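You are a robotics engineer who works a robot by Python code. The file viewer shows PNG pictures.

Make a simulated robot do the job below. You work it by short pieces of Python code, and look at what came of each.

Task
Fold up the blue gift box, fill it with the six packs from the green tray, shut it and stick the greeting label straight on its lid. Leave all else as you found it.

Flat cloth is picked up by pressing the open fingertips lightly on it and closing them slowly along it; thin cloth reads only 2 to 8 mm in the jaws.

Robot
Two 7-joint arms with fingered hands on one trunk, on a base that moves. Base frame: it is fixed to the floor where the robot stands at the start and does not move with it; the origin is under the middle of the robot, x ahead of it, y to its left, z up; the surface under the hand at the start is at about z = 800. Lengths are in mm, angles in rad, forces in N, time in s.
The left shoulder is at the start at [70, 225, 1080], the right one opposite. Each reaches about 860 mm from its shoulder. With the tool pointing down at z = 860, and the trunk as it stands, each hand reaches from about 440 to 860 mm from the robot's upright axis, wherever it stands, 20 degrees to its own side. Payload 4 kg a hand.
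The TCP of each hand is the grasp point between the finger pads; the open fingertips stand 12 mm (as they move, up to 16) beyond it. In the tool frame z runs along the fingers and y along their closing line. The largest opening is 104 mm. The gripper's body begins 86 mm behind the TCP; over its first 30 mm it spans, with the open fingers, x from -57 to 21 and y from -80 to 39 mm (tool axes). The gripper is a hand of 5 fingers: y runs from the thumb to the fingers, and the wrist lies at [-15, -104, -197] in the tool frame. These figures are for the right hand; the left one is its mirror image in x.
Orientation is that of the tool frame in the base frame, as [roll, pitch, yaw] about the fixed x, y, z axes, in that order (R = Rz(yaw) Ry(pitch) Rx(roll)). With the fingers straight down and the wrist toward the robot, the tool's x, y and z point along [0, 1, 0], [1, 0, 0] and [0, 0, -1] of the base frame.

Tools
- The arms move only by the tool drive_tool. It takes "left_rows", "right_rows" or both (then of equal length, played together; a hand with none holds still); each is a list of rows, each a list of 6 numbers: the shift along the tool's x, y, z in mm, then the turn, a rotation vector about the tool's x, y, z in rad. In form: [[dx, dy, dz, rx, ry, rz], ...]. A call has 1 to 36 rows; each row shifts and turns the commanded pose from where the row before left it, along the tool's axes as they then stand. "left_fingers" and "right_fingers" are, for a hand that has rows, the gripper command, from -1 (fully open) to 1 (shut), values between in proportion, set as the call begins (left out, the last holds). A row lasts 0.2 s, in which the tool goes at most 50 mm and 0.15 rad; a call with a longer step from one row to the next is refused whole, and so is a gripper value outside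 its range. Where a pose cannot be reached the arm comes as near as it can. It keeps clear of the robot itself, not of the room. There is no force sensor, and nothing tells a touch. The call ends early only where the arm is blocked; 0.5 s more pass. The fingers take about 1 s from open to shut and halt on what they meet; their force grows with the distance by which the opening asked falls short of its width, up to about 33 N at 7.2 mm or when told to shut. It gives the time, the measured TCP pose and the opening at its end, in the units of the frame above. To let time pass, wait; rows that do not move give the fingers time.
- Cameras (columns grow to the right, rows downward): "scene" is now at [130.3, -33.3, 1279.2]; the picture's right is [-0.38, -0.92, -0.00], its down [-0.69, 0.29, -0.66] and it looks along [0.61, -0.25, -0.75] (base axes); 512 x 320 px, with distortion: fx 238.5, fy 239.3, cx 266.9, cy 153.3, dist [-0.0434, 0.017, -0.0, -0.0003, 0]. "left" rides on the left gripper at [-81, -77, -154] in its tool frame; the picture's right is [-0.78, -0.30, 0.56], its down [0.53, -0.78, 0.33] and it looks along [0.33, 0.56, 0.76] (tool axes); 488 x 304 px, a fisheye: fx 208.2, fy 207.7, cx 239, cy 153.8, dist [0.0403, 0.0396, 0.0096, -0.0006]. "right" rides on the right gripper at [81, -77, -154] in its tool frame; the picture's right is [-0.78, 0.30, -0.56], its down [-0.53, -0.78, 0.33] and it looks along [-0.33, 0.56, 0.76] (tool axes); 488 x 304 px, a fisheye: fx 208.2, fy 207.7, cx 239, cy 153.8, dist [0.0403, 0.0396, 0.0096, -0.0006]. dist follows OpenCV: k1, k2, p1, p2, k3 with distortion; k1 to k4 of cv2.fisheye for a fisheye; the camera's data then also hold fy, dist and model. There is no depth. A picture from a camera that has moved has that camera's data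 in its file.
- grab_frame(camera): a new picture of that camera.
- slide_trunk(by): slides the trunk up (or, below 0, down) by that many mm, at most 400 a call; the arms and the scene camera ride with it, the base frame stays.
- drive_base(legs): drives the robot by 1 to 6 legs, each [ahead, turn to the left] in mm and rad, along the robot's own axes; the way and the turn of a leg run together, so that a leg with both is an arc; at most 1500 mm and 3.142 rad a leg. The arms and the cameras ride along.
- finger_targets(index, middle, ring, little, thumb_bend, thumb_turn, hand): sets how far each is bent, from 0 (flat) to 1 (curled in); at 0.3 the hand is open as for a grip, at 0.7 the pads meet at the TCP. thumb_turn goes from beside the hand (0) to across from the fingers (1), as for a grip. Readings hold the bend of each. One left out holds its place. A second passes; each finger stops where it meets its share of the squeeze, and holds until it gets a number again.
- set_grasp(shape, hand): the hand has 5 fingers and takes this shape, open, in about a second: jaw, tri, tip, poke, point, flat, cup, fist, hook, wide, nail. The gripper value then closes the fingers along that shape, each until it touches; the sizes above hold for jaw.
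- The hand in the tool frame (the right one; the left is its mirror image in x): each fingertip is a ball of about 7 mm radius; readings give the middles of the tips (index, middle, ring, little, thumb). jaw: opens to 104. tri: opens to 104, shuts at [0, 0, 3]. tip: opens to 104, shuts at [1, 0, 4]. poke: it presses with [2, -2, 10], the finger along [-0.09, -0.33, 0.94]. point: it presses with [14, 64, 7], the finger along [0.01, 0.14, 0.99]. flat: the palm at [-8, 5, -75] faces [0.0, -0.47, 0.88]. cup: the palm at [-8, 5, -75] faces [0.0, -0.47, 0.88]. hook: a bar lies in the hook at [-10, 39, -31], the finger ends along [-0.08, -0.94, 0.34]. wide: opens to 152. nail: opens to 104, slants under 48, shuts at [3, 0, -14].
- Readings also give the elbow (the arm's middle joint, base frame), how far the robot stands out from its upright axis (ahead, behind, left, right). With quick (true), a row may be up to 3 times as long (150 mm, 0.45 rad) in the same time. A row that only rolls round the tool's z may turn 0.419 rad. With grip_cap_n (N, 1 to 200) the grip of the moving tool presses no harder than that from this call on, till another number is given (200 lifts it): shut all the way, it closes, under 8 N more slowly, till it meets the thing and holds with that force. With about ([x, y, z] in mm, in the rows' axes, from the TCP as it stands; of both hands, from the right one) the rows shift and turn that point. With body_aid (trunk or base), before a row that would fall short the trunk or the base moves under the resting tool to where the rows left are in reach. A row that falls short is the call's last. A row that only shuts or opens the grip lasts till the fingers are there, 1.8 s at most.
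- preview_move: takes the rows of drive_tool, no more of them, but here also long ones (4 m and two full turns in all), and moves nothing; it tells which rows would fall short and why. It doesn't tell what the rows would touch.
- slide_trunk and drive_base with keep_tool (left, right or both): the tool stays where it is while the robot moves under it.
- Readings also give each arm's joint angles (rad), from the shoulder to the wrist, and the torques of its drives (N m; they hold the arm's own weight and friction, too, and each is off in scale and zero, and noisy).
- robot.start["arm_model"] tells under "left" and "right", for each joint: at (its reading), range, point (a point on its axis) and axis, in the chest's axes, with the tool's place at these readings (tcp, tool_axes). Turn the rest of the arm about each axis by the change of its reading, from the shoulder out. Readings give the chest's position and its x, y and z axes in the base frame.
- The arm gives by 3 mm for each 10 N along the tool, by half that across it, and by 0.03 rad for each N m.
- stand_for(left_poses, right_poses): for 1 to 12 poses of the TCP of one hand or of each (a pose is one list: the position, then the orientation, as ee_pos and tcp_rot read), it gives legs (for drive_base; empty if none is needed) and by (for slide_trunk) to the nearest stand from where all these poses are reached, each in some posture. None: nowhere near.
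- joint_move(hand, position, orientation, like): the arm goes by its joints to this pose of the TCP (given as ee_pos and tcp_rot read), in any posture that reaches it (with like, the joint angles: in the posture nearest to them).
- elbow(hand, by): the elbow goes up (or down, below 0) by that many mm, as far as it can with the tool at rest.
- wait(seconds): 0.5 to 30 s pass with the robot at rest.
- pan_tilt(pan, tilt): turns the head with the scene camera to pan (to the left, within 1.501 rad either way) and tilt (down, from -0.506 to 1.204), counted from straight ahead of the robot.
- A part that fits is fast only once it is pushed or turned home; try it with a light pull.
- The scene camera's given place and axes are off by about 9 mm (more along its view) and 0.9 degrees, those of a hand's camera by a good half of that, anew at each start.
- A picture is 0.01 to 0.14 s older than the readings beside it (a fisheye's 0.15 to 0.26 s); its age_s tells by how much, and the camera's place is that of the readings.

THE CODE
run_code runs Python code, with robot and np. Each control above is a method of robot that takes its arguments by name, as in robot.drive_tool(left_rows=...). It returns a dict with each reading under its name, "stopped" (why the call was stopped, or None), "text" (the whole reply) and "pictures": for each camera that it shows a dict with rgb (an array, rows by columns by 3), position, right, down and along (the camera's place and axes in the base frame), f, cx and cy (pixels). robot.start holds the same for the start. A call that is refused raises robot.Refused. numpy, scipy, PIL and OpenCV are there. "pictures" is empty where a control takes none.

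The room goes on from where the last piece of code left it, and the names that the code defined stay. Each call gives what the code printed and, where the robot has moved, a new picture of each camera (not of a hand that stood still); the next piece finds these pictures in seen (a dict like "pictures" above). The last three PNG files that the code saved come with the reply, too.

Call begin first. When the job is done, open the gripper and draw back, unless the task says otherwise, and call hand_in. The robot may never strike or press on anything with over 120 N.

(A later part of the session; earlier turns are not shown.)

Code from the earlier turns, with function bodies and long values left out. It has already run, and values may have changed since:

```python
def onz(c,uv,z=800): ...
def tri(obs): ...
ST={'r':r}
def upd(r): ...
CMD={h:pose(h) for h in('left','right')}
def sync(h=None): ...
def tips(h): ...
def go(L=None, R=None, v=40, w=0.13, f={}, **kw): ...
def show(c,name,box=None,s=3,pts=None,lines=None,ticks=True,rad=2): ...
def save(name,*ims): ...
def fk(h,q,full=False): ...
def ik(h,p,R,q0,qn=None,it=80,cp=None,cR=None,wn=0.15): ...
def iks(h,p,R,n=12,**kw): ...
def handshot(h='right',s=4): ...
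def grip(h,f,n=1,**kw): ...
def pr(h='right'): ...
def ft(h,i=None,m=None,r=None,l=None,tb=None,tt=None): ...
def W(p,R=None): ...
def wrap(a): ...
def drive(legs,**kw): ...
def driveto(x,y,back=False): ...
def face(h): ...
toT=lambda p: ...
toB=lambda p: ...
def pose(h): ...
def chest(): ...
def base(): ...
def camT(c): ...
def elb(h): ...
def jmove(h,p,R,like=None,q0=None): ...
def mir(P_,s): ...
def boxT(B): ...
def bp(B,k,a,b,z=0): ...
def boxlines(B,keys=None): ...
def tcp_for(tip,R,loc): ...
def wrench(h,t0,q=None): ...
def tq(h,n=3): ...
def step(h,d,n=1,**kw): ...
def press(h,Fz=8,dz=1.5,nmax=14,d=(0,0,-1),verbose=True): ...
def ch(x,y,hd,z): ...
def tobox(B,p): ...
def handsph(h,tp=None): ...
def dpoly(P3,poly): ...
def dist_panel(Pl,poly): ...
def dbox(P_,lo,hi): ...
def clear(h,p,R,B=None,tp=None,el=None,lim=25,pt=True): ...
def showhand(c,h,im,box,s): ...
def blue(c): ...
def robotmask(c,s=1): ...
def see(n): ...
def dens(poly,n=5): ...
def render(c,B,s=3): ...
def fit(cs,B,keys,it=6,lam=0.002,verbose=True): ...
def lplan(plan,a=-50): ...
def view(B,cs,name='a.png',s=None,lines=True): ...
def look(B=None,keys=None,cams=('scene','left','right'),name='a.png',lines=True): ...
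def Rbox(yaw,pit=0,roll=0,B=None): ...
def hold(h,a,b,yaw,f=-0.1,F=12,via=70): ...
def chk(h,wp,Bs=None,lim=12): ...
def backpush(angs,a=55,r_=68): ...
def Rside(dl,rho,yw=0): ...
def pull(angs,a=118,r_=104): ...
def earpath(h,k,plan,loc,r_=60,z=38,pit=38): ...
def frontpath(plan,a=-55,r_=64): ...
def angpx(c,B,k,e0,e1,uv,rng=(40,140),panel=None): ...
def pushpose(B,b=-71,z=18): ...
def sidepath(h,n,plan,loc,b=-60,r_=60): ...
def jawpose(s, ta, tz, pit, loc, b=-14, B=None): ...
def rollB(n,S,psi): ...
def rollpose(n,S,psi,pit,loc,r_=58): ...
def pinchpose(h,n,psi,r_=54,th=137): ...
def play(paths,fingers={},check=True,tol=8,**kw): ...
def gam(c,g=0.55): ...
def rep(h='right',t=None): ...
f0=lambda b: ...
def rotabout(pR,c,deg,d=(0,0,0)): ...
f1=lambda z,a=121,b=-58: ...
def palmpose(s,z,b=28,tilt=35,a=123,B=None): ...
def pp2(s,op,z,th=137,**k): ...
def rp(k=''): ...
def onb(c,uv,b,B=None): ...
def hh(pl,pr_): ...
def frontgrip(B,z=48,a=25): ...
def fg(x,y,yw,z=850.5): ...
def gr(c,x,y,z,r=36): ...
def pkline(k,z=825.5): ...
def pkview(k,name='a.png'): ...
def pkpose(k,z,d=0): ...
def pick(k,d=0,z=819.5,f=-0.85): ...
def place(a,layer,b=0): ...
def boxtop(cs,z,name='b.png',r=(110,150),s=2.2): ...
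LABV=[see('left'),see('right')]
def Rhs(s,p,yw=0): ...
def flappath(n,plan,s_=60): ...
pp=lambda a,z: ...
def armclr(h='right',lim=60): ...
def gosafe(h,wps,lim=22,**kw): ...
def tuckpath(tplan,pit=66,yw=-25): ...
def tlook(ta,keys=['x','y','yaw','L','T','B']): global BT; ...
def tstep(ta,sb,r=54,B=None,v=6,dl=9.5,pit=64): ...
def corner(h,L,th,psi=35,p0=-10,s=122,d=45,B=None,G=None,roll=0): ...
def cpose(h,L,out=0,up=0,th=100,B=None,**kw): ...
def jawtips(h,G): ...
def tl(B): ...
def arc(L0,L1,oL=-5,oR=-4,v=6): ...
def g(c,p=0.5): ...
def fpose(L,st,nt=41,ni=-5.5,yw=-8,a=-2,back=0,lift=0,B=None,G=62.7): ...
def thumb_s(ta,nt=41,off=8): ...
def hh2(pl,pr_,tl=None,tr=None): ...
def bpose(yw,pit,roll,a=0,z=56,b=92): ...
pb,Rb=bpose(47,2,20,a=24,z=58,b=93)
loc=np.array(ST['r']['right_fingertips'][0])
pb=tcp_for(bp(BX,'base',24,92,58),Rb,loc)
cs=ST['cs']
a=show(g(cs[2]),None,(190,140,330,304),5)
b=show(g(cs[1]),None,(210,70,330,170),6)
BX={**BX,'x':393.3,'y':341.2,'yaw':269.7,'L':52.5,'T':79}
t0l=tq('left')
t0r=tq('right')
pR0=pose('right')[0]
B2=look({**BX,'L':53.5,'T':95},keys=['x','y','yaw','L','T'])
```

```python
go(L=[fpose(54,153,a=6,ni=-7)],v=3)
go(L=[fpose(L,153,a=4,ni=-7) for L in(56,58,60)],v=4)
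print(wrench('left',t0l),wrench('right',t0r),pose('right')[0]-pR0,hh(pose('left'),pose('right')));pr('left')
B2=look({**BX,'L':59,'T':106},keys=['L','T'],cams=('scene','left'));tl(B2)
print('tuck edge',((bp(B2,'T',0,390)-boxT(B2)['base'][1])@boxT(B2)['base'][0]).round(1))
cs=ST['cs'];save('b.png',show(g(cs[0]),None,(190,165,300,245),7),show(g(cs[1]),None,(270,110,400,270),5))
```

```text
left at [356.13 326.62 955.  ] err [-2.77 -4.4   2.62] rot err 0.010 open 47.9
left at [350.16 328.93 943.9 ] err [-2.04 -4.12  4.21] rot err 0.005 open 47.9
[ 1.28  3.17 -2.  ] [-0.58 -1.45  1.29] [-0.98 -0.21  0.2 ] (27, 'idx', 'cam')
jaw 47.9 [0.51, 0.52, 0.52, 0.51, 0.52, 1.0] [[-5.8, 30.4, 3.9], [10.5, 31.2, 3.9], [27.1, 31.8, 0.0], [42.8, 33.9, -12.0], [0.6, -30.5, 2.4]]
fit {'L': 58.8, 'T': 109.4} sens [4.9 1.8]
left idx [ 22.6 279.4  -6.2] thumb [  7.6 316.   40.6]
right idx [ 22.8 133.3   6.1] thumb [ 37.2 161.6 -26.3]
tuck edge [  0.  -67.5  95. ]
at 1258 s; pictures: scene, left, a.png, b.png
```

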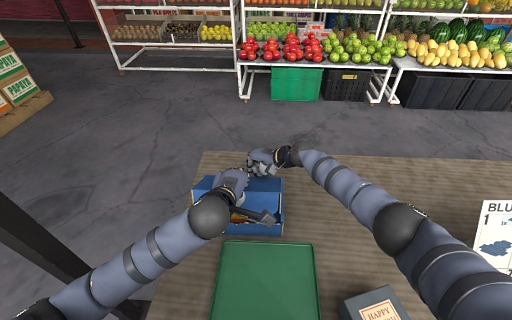

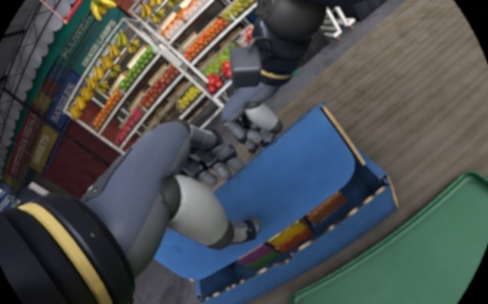

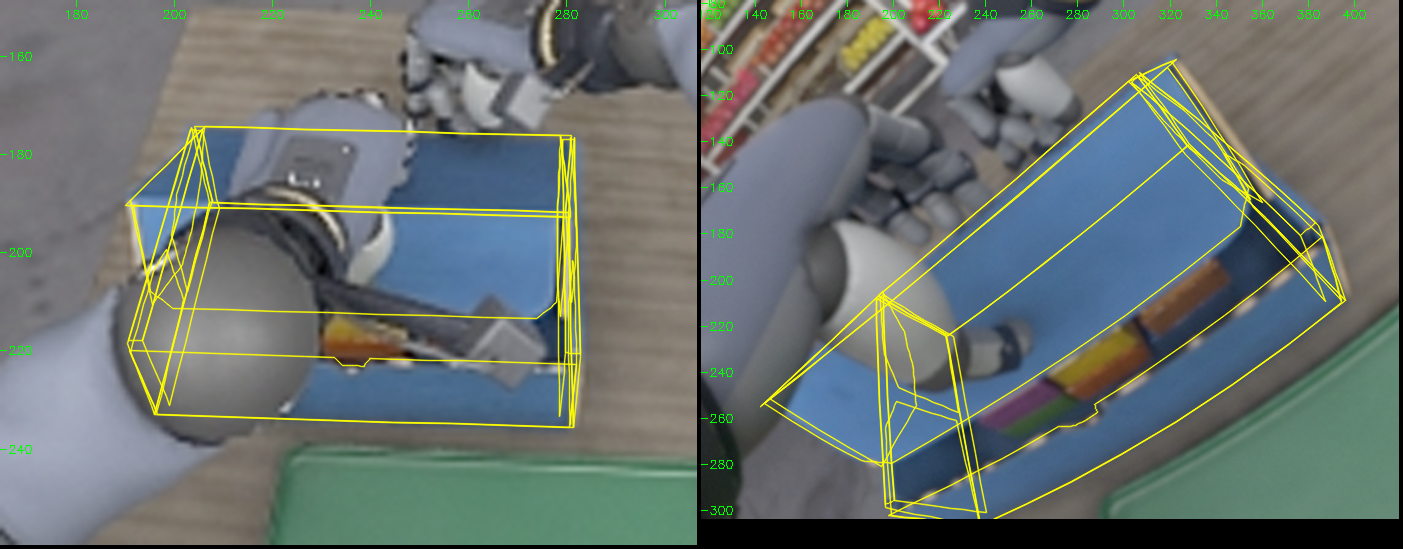

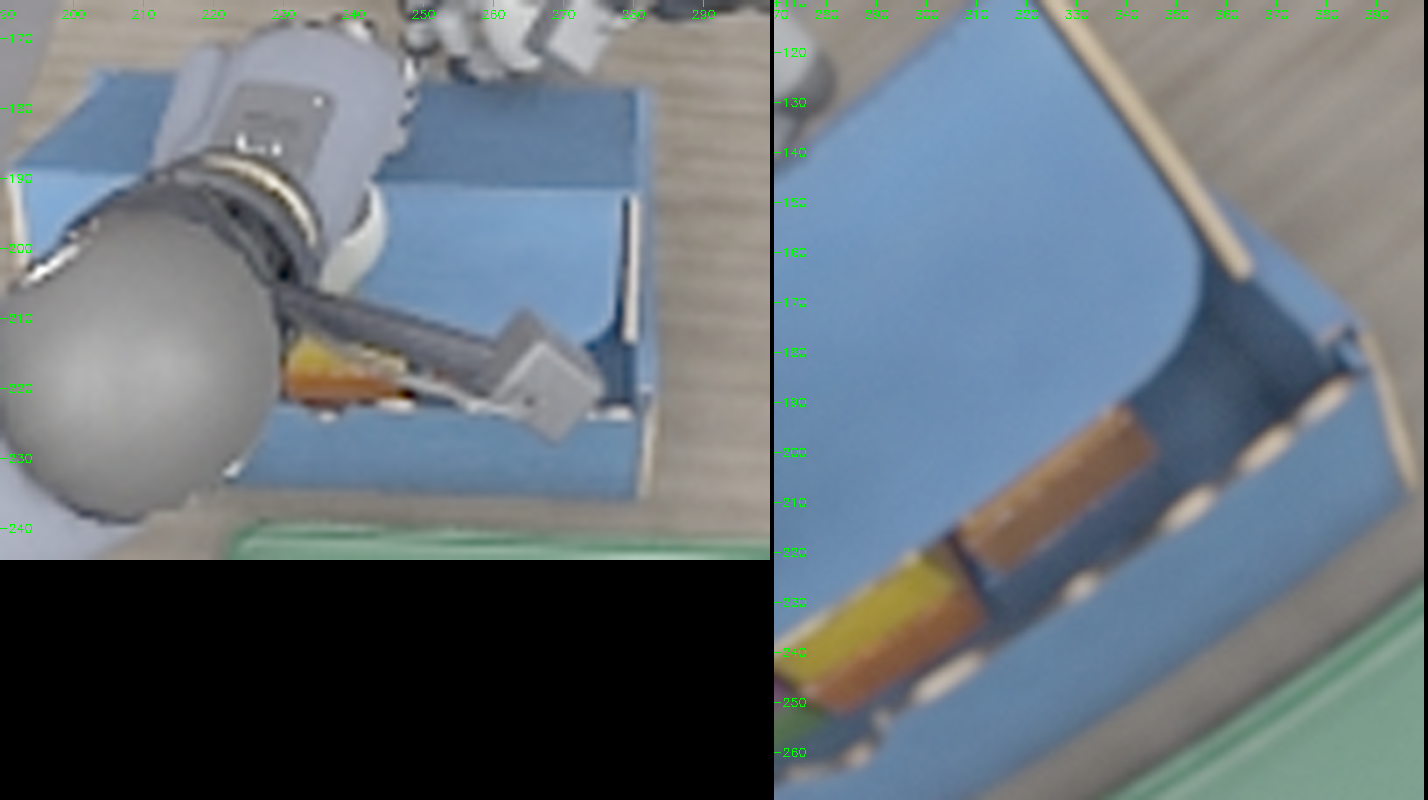

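```python
for L in(66,72):
    p,R=fpose(L,154,a=2,ni=-7);q=ST['r']['left_joint angles'];q,e,el,m=ik('left',p,R,q,qn=q,it=60);print(L,round(e),q.round(2),clear('left',p,R,{**BX,'L':L-1,'T':107},el=el,lim=15,pt=False),hh((p,R),pose('right')))
go(L=[fpose(L,154,a=2,ni=-7) for L in(62,64,66,68,70,72)],v=4)
print(wrench('right',t0r),pose('right')[0]-pR0,hh(pose('left'),pose('right')));pr('left')
B2=look({**BX,'L':71,'T':106},keys=['L','T'],cams=('scene','left'));tl(B2)
print('tuck edge',((bp(B2,'T',0,390)-boxT(B2)['base'][1])@boxT(B2)['base'][0]).round(1))
cs=ST['cs'];save('b.png',show(g(cs[0]),None,(190,165,300,245),7),show(g(cs[1]),None,(270,90,420,270),5))
```

```text
66 0 [ 0.41  0.49 -0.91  2.03 -0.26 -1.18  0.93] ['L-idx -6', 'T-thumb -4'] (38, 'idx', 'cam')
72 0 [ 0.34  0.5  -0.94  2.01 -0.46 -1.07  1.03] ['F-thumb 12', 'L-idx -6', 'T-thumb -4'] (46, 'idx', 'cam')
left at [339.76 333.31 914.3 ] err [-2.23 -1.8   1.41] rot err 0.011 open 47.9
[ 1.25 -0.66  1.28] [-1.49 -0.26 -0.2 ] (45, 'idx', 'cam')
jaw 47.9 [0.52, 0.52, 0.52, 0.51, 0.52, 1.0] [[-5.8, 30.4, 3.9], [10.5, 31.2, 3.9], [27.1, 31.8, 0.0], [42.8, 33.9, -12.0], [0.2, -32.2, 3.8]]
fit {'L': 62.1, 'T': 105.5} sens [6.8 1.8]
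left idx [ 18.4 278.3  13.9] thumb [  3.3 307.1  67.7]
right idx [ 22.8 134.    8.2] thumb [ 37.3 160.3 -25.8]
tuck edge [  0.  -72.9  87.2]
at 1261 s; pictures: scene, left, a.png, b.png
```

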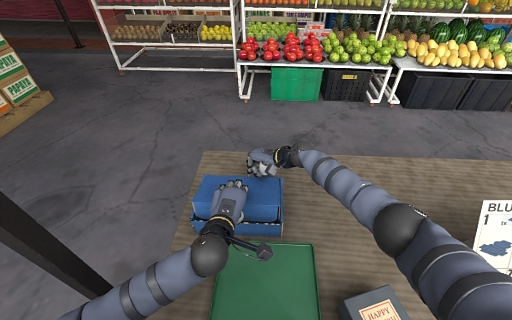

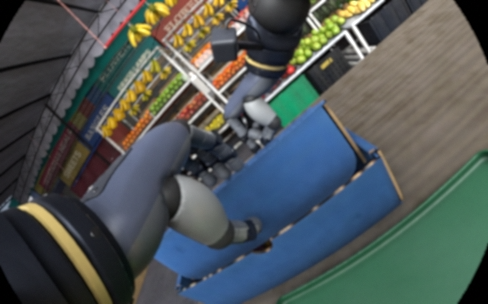

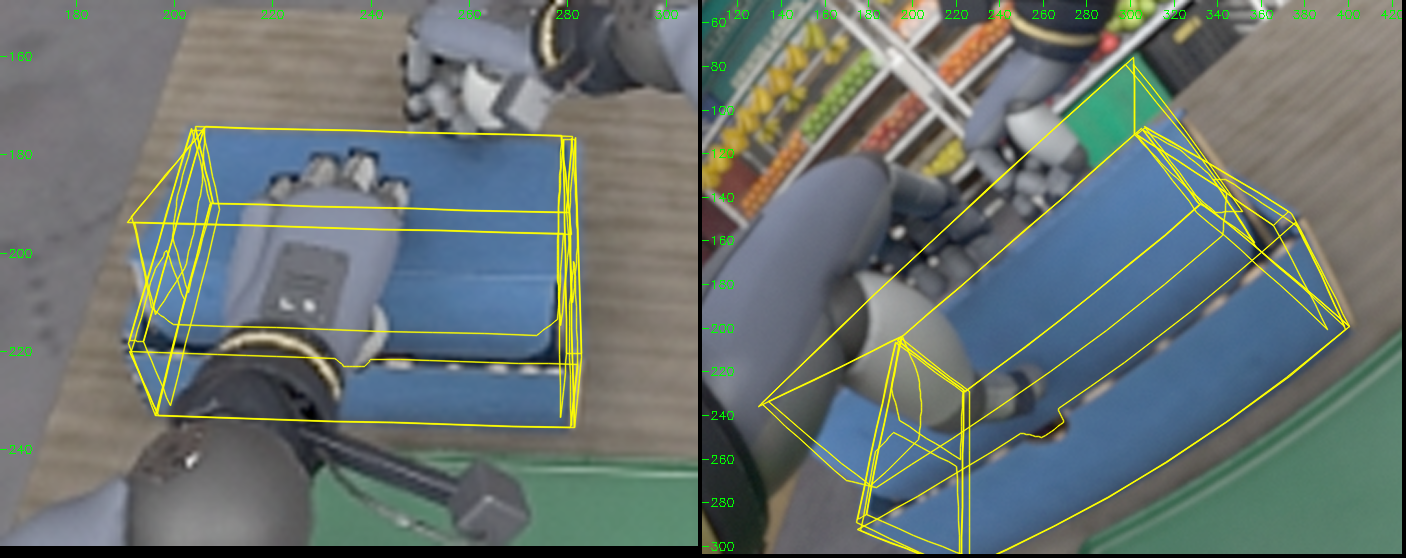

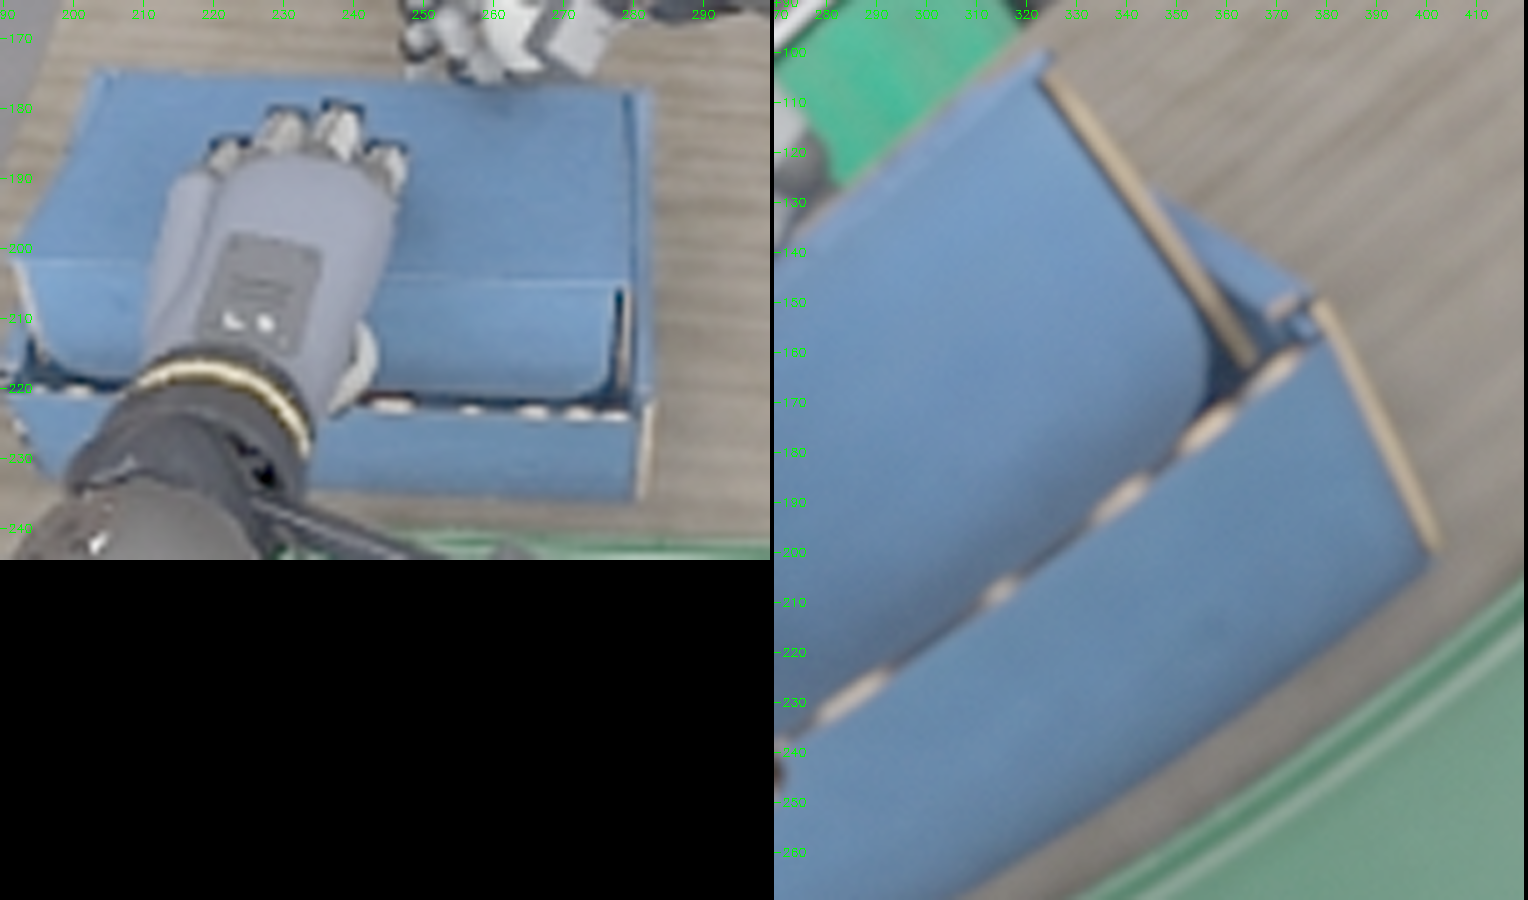

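```python
go(L=[fpose(74,155,a=2,ni=-7)],v=3)
B3={**BX,'L':73,'T':106};look(B3,cams=('scene','left'),name='b.png');tl(B3)
print('tuck edge',((bp(B3,'T',0,390)-boxT(B3)['base'][1])@boxT(B3)['base'][0]).round(1))
go(L=[fpose(74,176,a=2,ni=-7)],v=4)
B3={**BX,'L':73,'T':93};look(B3,cams=('scene','left'),lines=False);tl(B3)
```

```text
left at [337.54 333.03 911.6 ] err [-2.49 -2.09  3.14] rot err 0.006 open 48.3
left idx [ 19.1 279.7  -8. ] thumb [  3.7 316.9  41.3]
right idx [ 21.2 136.2  13.2] thumb [ 35.7 155.7 -25.1]
tuck edge [ -0.  -71.3  57.5]
left at [320.72 335.17 917.1 ] err [ 0.77 -0.05  2.5 ] rot err 0.006 open 47.6
left idx [ 16.2 298.1  -6.8] thumb [  1.7 334.8  41.2]
right idx [ 21.7 136.7  15.2] thumb [ 36.1 156.  -23.2]
at 1264 s; pictures: scene, left, b.png, a.png
```

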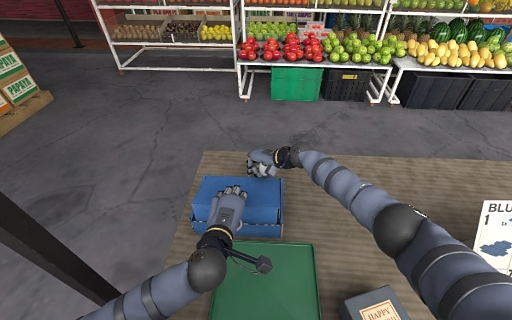

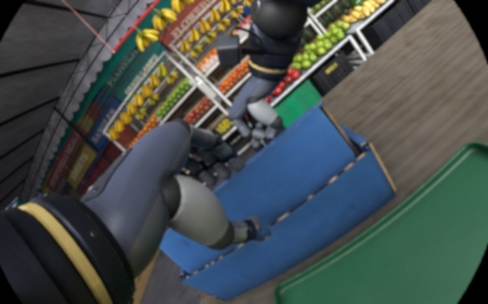

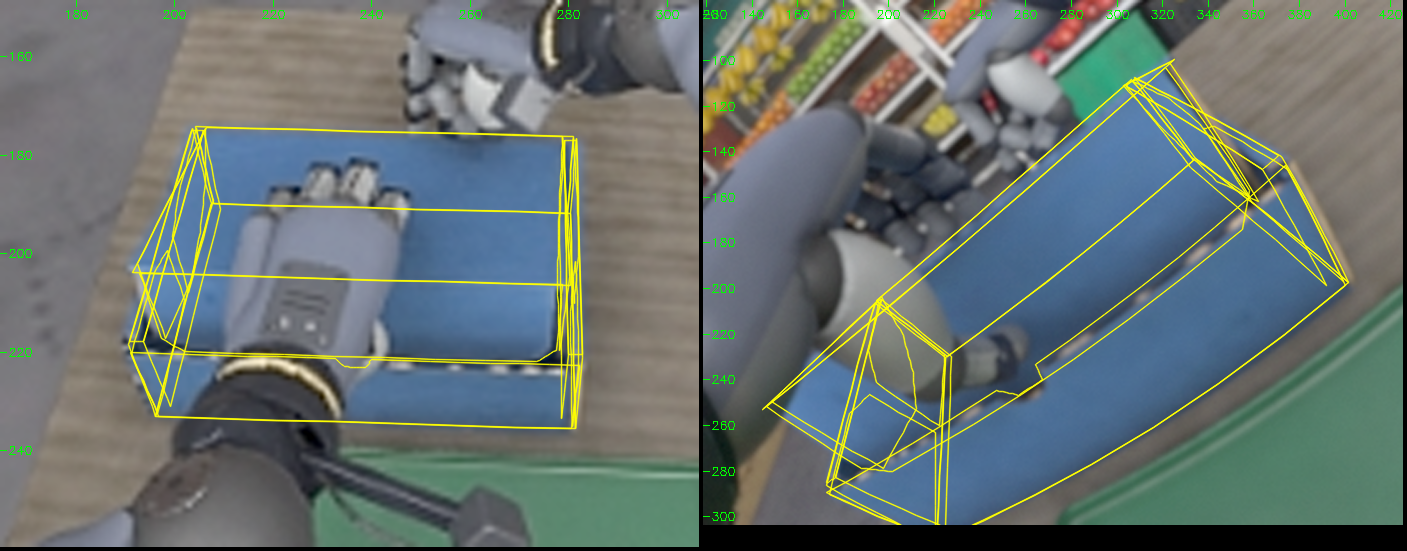

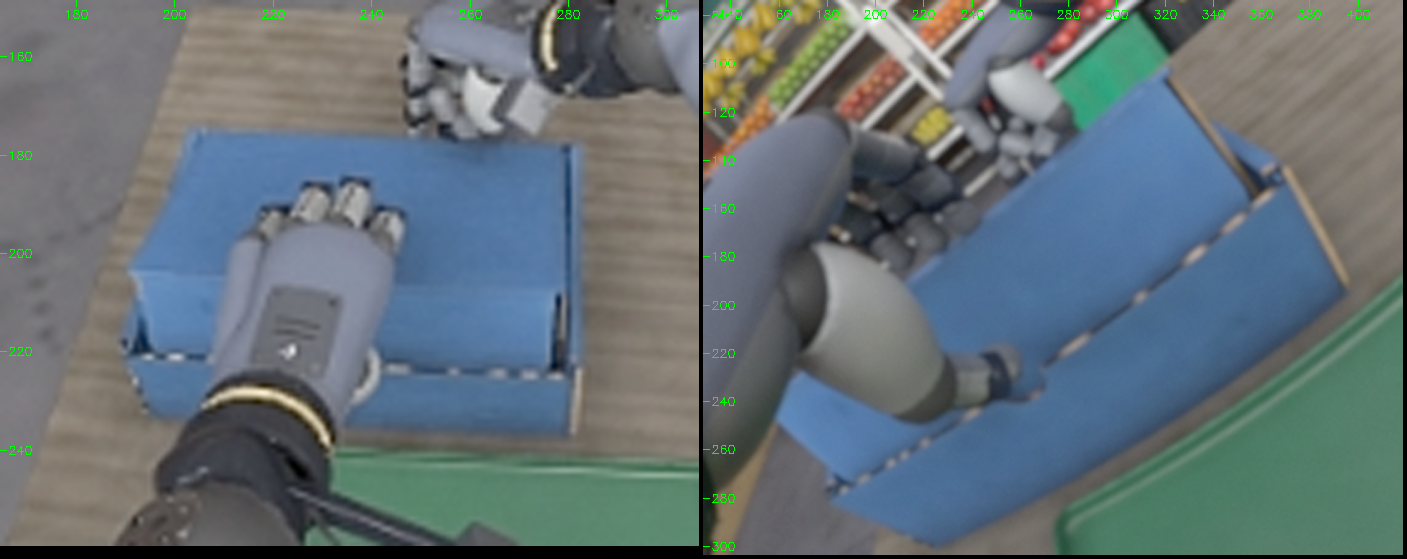

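```python
BX={**BX,'x':392.3,'T':92}
tpi=np.array([-6.0,30.4,3.9]);R10=Rbox(-4,10)
def ipose(L,R,s=136,ni=-6,a=14): return tcp_for(bp({**BX,'L':L},'L',a,160+s,ni),R,tpi),R
sync('left')
Rmid=Rbox(-6,21)
wp=[ipose(74,Rmid),ipose(75,R10)]+[ipose(L,R10) for L in(79,83,87)]
chk('left',wp,[{**BX,'L':L} for L in(74,75,79,83,87)],lim=15);print([hh(w_,pose('right')) for w_ in wp])
go(L=wp[:2],v=6,w=0.06);go(L=wp[2:],v=4)
B3={**BX,'L':86,'T':90};look(B3,cams=('scene','left'),lines=False);tl(B3);pr('left')
```

```text
0 [ 0.37  0.5  -0.88  2.11 -0.17 -1.27  0.93] 0 ['L-idx -4', 'T-thumb 15']
1 [ 0.47  0.44 -0.84  2.07  0.05 -1.47  0.86] 0 ['L-idx -4']
2 [ 0.45  0.44 -0.85  2.06  0.03 -1.45  0.88] 0 ['L-idx -4']
3 [ 0.44  0.45 -0.86  2.05  0.01 -1.43  0.89] 0 ['L-idx -4']
4 [ 0.42  0.45 -0.87  2.04 -0.   -1.4   0.9 ] 0 ['L-idx -4']
[(50, 'idx', 'cam'), (42, 'idx', 'cam'), (45, 'idx', 'cam'), (48, 'idx', 'cam'), (51, 'idx', 'cam')]
left at [317.27 334.81 921.8 ] err [ 0.84 -0.9  -2.  ] rot err 0.008 open 48.3
left at [309.92 335.85 895.4 ] err [-0.34  0.1  -0.62] rot err 0.010 open 47.3
left idx [ 13.1 296.5  -4.2] thumb [  2.5 356.5  12.6]
right idx [ 21.6 140.5  20.4] thumb [ 36.1 150.8 -21.3]
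jaw 47.3 [0.52, 0.51, 0.52, 0.51, 0.51, 1.0] [[-5.1, 30.5, 2.9], [10.5, 31.2, 3.9], [27.1, 31.8, 0.0], [42.8, 33.9, -12.0], [1.0, -32.4, 3.0]]
at 1268 s; pictures: scene, left, a.png
```

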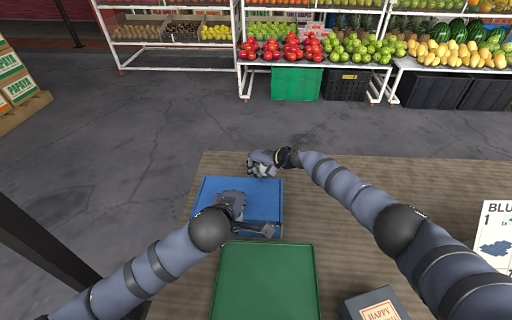

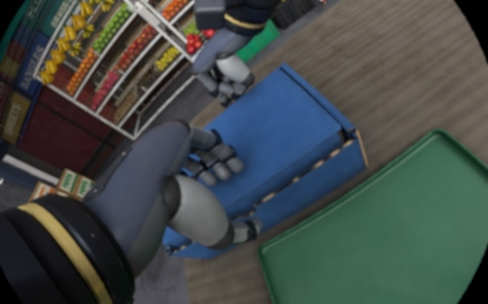

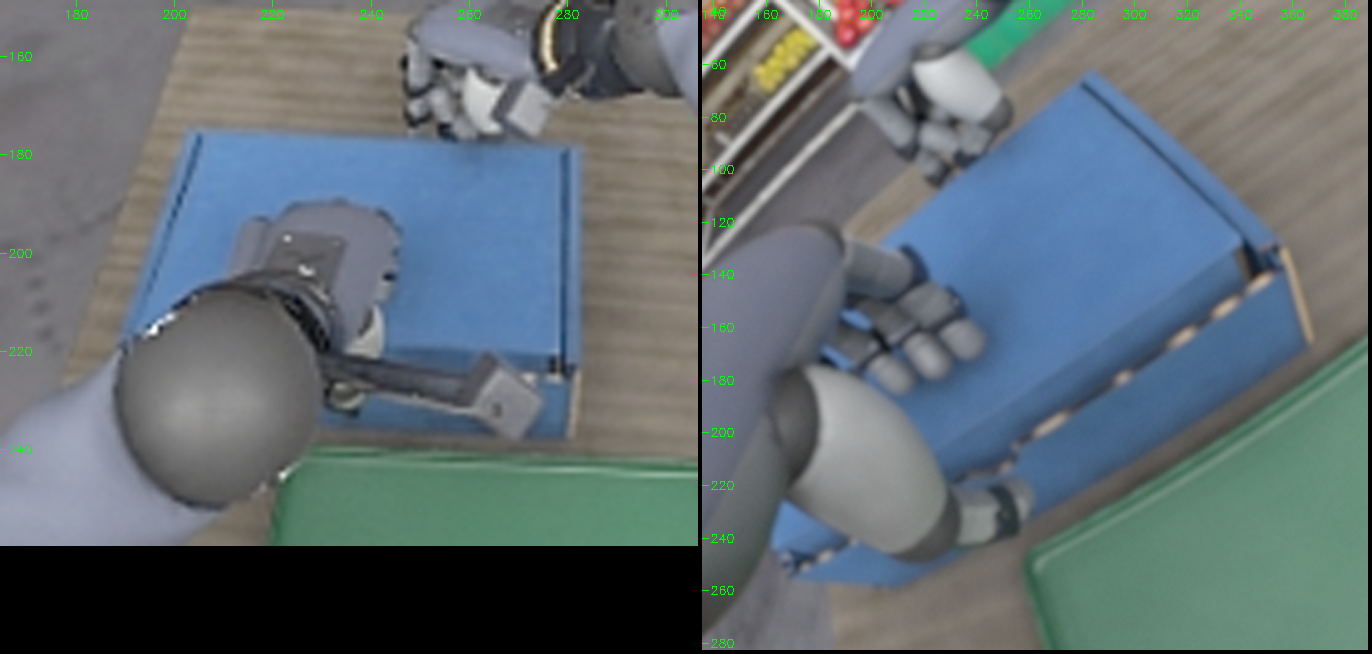

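```python
t0l=tq('left');z0=pose('left')[0][2]
for i in range(8):
    go(L=[(CMD['left'][0]+[0,0,-2.2],None)],v=2.2)
    w_=wrench('left',t0l);print(i,tips('left')[0][2].round(1),(pose('left')[0]-CMD['left'][0])[2].round(1),w_.round(1),ST['r']['left_bend'][:2])
    if abs(w_[2])>7 or (pose('left')[0]-CMD['left'][0])[2]>4.5: break
B3={**BX,'L':91,'T':90};look(B3,cams=('scene','left','right'),lines=False);tl(B3)
```

```text
left at [309.5  335.51 893.6 ] err [-0.76 -0.24 -0.22] rot err 0.010 open 47.9
0 896.3 -0.2 [ 1.4  0.3 -1.6] [0.52, 0.52]
left at [308.55 335.21 890.7 ] err [-1.71 -0.54 -0.92] rot err 0.009 open 48.1
1 893.3 -0.9 [ 1.9  0.3 -2.7] [0.52, 0.51]
left at [309.43 335.07 889.6 ] err [-0.83 -0.68  0.18] rot err 0.011 open 48.1
2 892.3 0.2 [-0.2  0.1 -0.9] [0.52, 0.51]
left at [310.14 336.13 888.  ] err [-0.12  0.38  0.78] rot err 0.011 open 47.4
3 890.7 0.8 [ 0.4  0.2 -0.6] [0.52, 0.51]
left at [310.08 334.33 884.4 ] err [-0.18 -1.42 -0.62] rot err 0.009 open 48.1
4 887.0 -0.6 [-0.2 -1.  -1.1] [0.52, 0.51]
left at [308.91 336.06 882.5 ] err [-1.35  0.31 -0.32] rot err 0.010 open 48.7
5 885.2 -0.3 [-0.2  0.1 -2.9] [0.52, 0.51]
left at [308.94 335.96 882.7 ] err [-1.32  0.21  2.08] rot err 0.014 open 48.0
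6 885.0 2.1 [ 1.3 -1.7 -7.4] [0.51, 0.51]
left idx [ 13.9 295.6  -3. ] thumb [  2.4 357.8   8.3]
right idx [ 20.9 141.5  22.5] thumb [ 35.4 148.2 -19.9]
at 1274 s; pictures: scene, left, a.png
```

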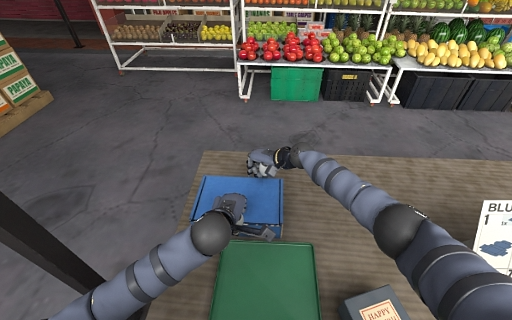

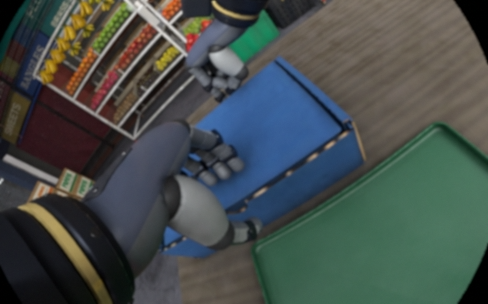

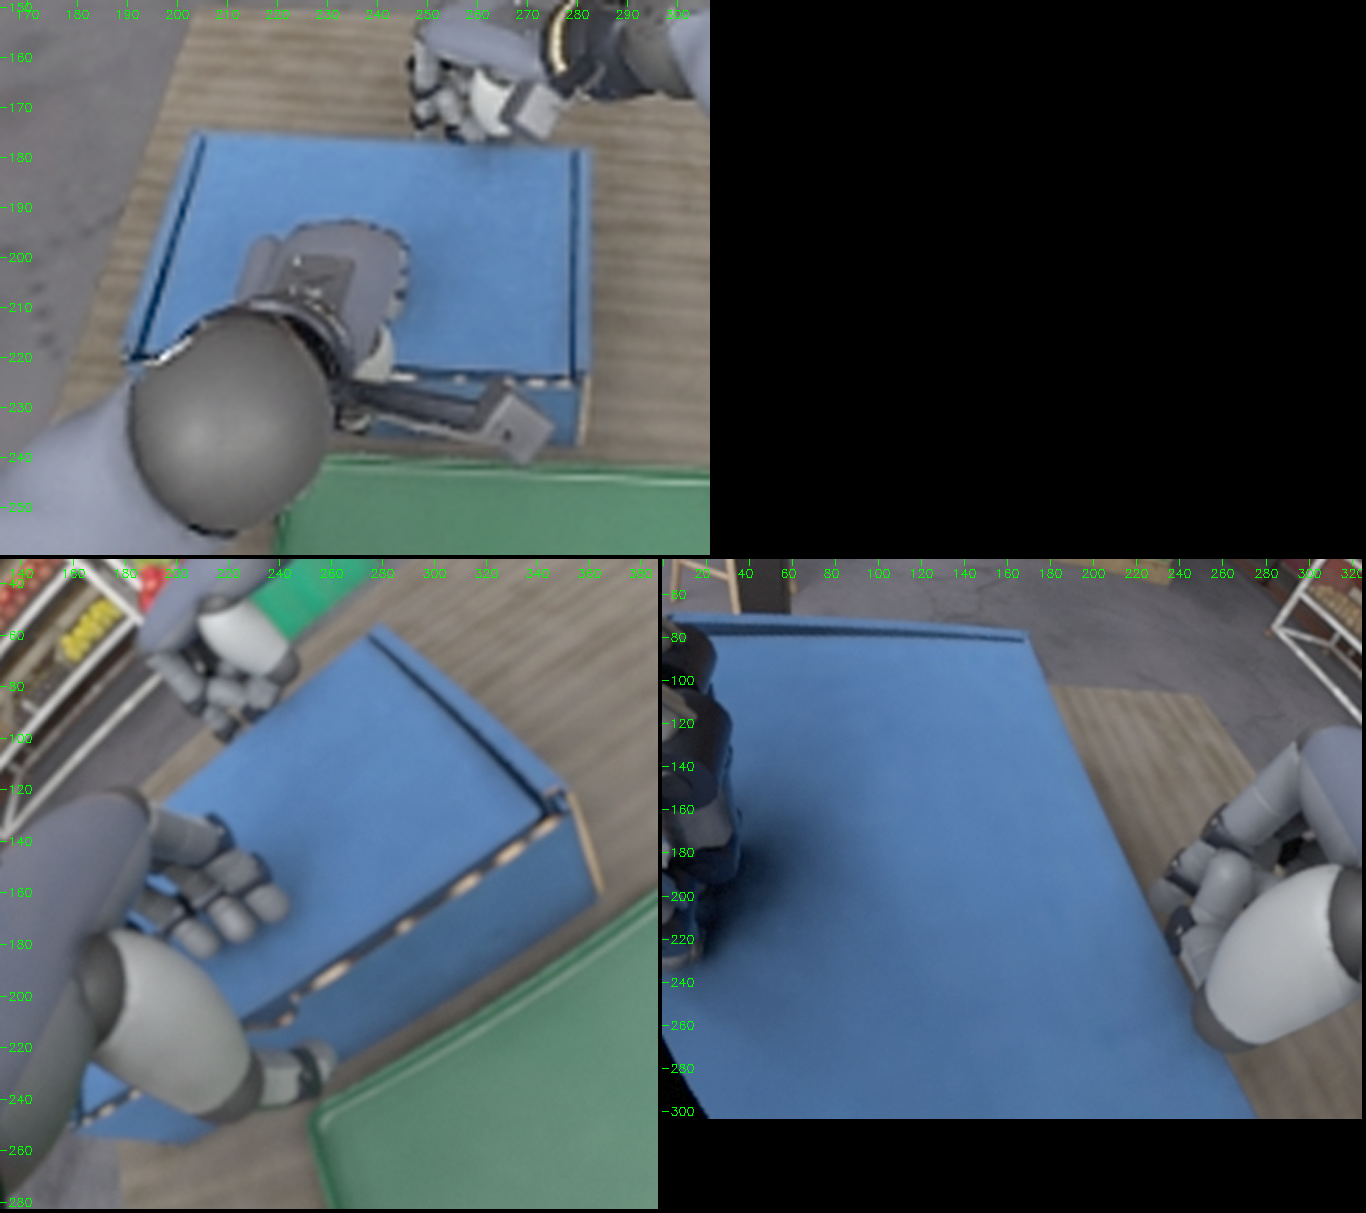

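```python
go(L=[(CMD['left'][0]+[0,0,14],None)],v=2.5)
go(L=[(CMD['left'][0]+[0,0,40],None)],R=[(CMD['right'][0]+[6,-4,14],None),(CMD['right'][0]+[8,-30,80],None)],v=10)
go(L=[(np.array([300,470,1000.]),Rbox(-25,10,-10))],R=[(np.array([430,140,1010.]),Rbox(30,5,15))],v=25);sync()
upd(robot.wait(seconds=3))
B3={**BX,'L':91,'T':90,'Lfm':90,'Lfp':90};look(B3,cams=('scene','left','right'),lines=False);print(armclr('right'))
```

```text
left at [308.73 334.64 894.2 ] err [-1.53 -1.11 -0.42] rot err 0.005 open 47.4
left at [307.46 334.34 934.4 ] err [-2.8  -1.41 -0.22] rot err 0.006 open 47.4
right at [502.36 285.17 942.9 ] err [-2.25 -1.24 -2.25] rot err 0.003 open 0.0
left at [ 300.22  470.36 1001.6 ] err [0.22 0.36 1.6 ] rot err 0.005 open 47.4
right at [ 428.98  139.15 1007.6 ] err [-1.02 -0.85 -2.4 ] rot err 0.006 open 0.0
(array([ 120., -181., 1172.]), [])
at 1284 s; pictures: scene, right, left, a.png
```

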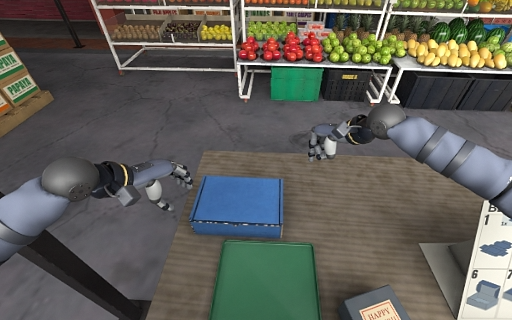

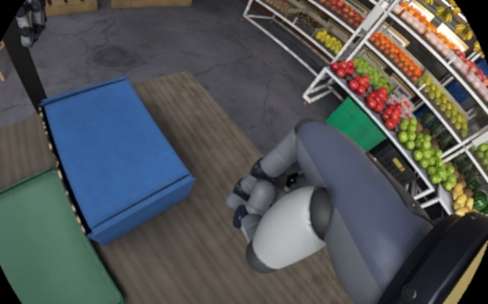

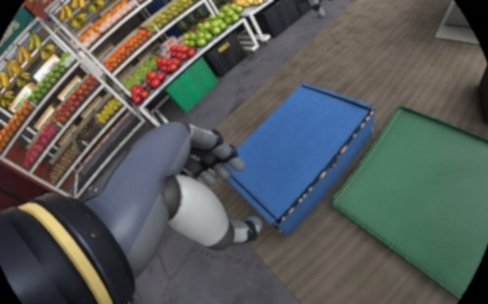

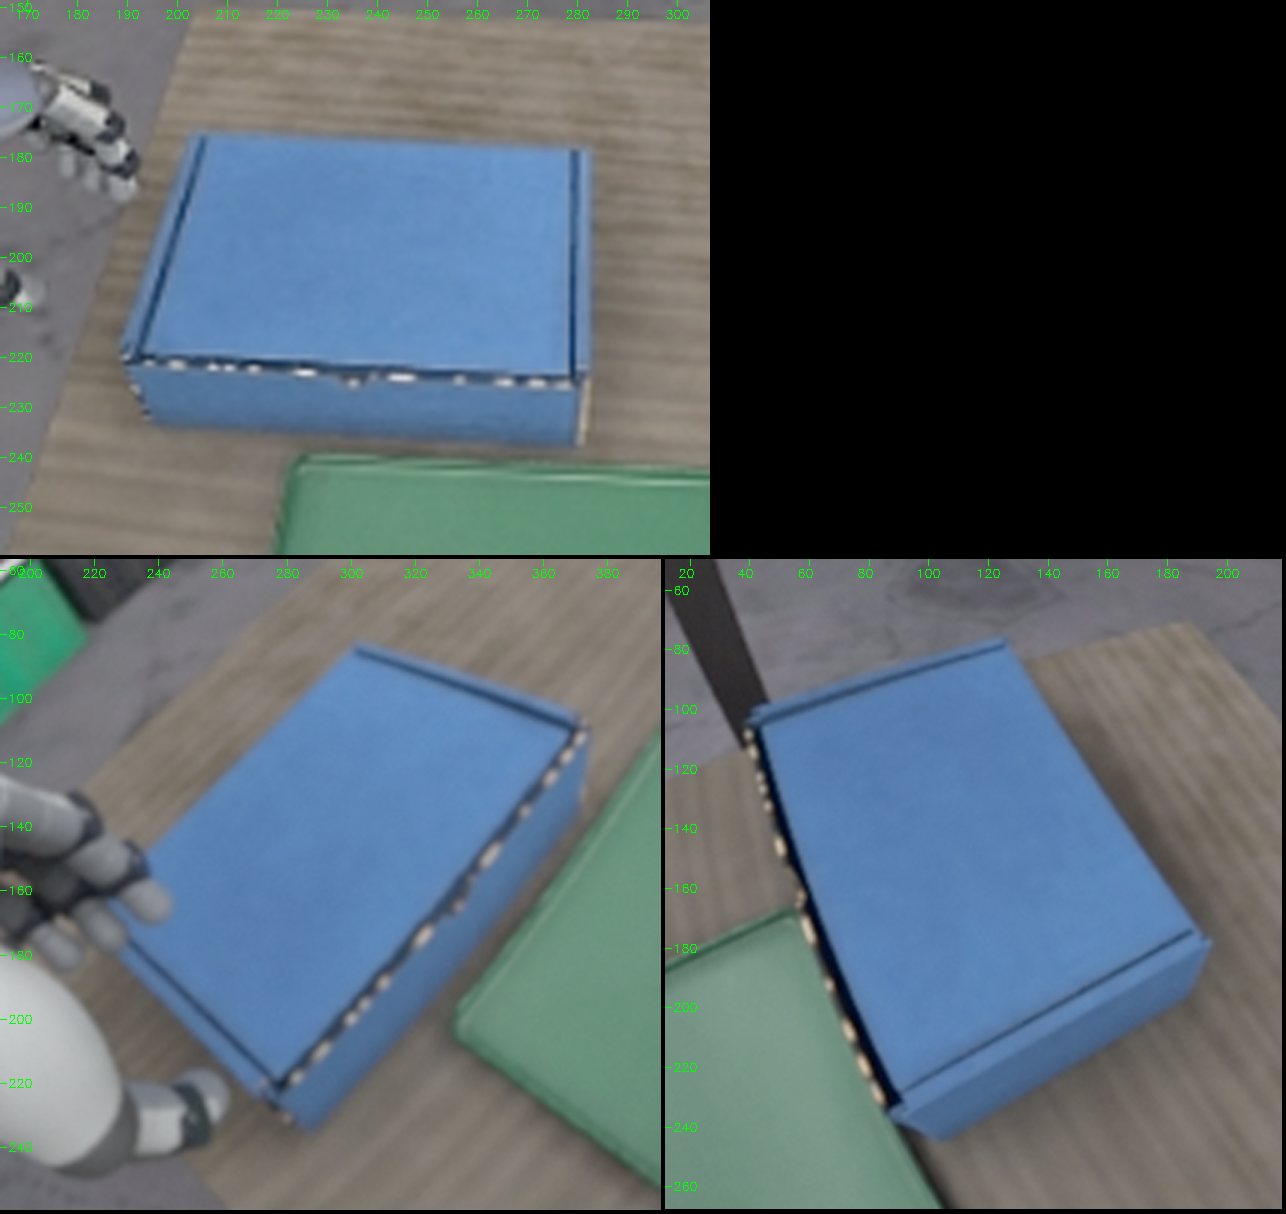

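```python
BX={**BX,'x':391.5,'y':341.5,'yaw':269.3,'L':92.3,'T':88,'Lfm':90,'Lfp':90}
upd(robot.pan_tilt(pan=-0.5,tilt=1.1))
c=see('scene');print(c['position'] if 'position' in c else c.keys())
print(type(LABV),len(LABV))
for v_ in (LABV if isinstance(LABV,list) else LABV.values()): print({k:np.round(v_[k],2) for k in ('position','along') if k in v_})
ims=[show(v_,None,None,1.9) for v_ in (LABV if isinstance(LABV,list) else list(LABV.values()))[:4]]
save('a.png',*ims[:2]);
if len(ims)>2: save('b.png',*ims[2:])
show(c,'c.png',None,2.5)
```

```text
[ -81.4   224.42 1424.4 ]
<class 'list'> 2
{'position': array([  78.18,   76.85, 1010.57]), 'along': array([ 0.57,  0.3 , -0.77])}
{'position': array([ 113.15,  -33.4 , 1211.55]), 'along': array([ 0.76,  0.06, -0.65])}
at 1285 s; pictures: scene, a.png, c.png
```

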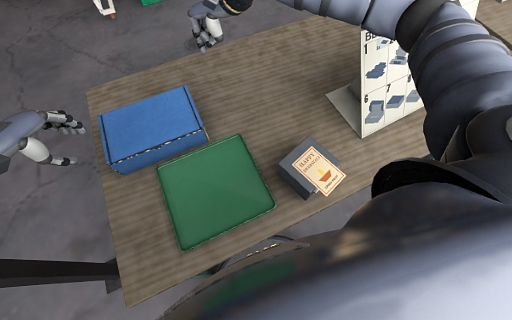

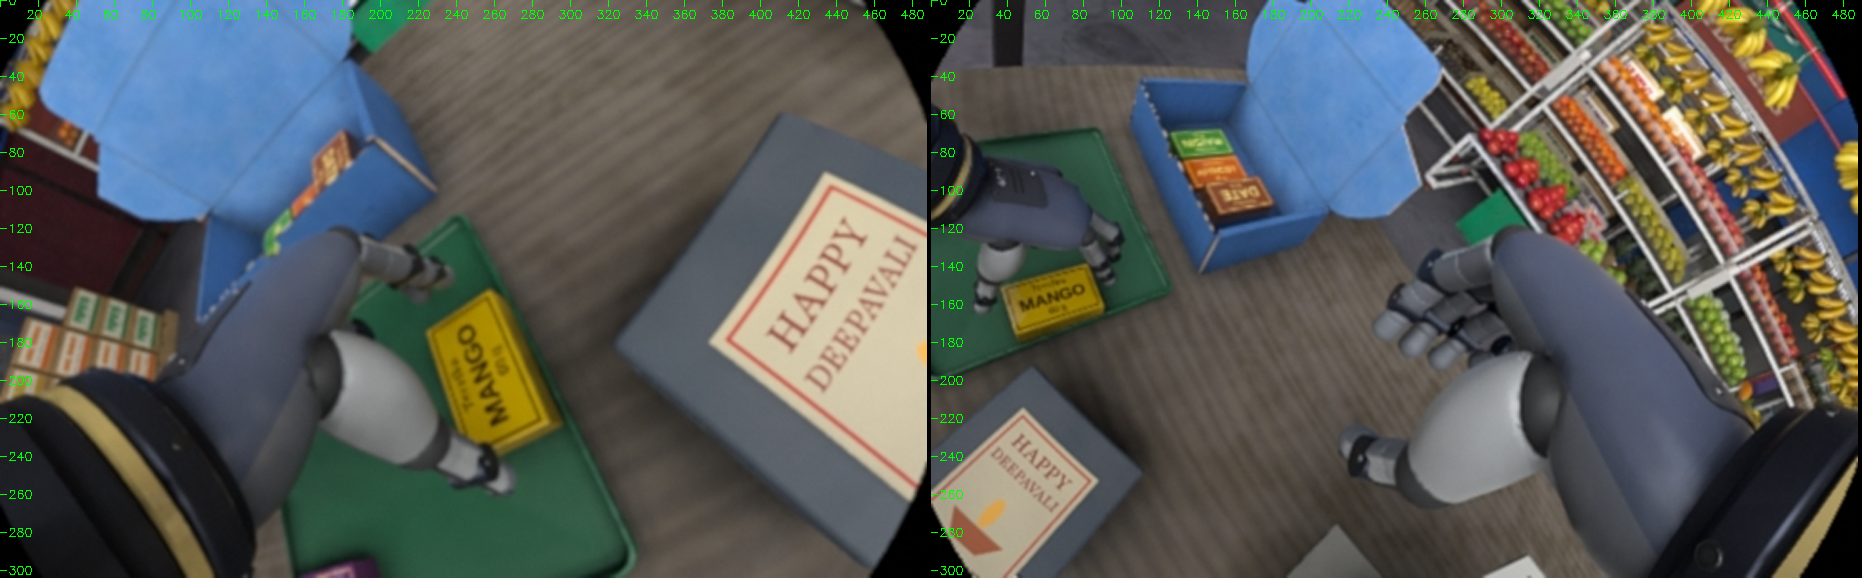

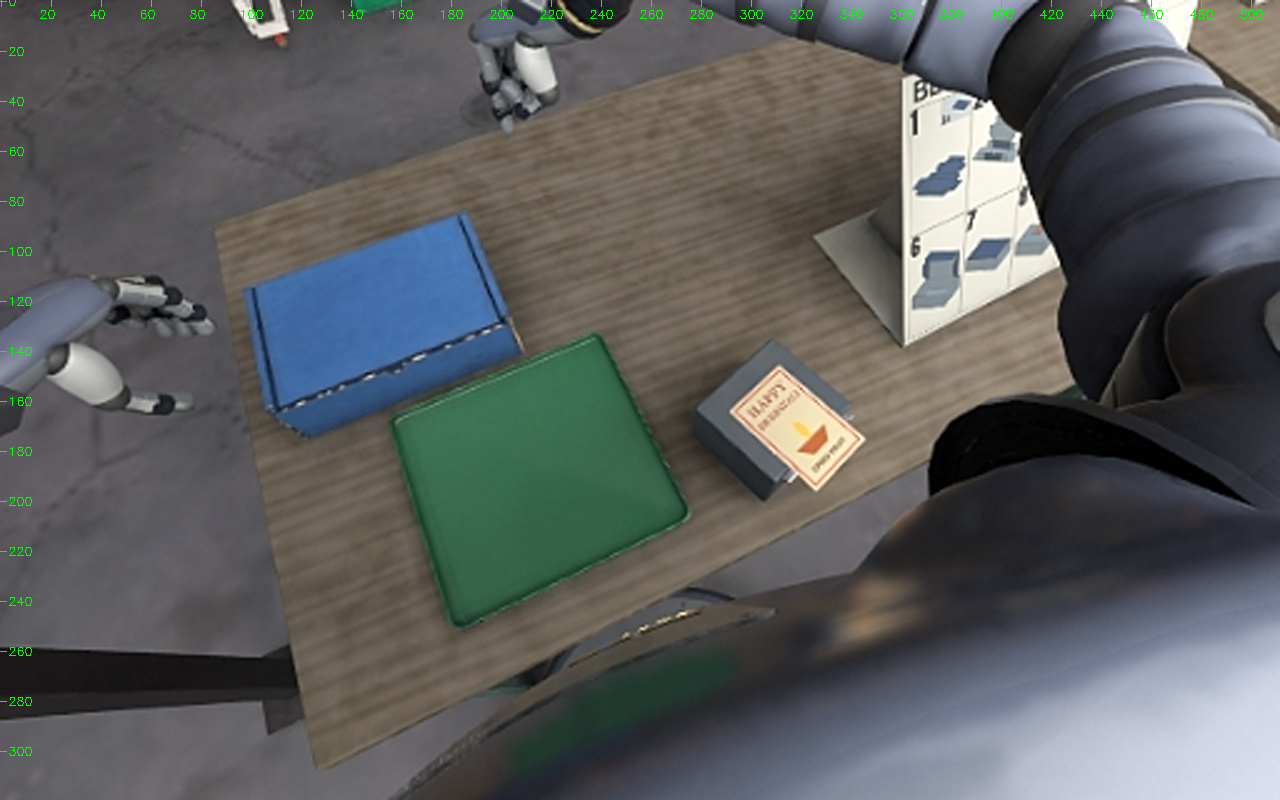

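```python
cS=c
save('a.png',show(cS,None,(270,125,360,210),9),show(cS,None,(385,70,435,120),14))
for nm,uv in (('TL',(291.5,164)),('TR',(312,145)),('BR',(345.5,175)),('BL',(326,195.5))): print(nm,onz(cS,uv,890).round(1))
print(tri([(cS,(291.5,164)),(LABV[0],(373,180)),(LABV[1],(48,214))]))
print(tri([(cS,(312,145)),(LABV[0],(434,90)),(LABV[1],(88,252.5))]))
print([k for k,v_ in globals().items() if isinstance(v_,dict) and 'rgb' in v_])
import os;print([f for f in os.listdir('.') if f.endswith('png')])
```

```text
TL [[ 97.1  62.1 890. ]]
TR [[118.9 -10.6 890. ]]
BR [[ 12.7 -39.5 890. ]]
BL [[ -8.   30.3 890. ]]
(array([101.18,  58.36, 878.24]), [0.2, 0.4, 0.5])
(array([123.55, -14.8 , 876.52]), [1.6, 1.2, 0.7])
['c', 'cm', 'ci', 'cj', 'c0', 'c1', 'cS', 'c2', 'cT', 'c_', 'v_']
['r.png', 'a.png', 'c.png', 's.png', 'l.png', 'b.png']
at 1285 s; pictures: a.png
```

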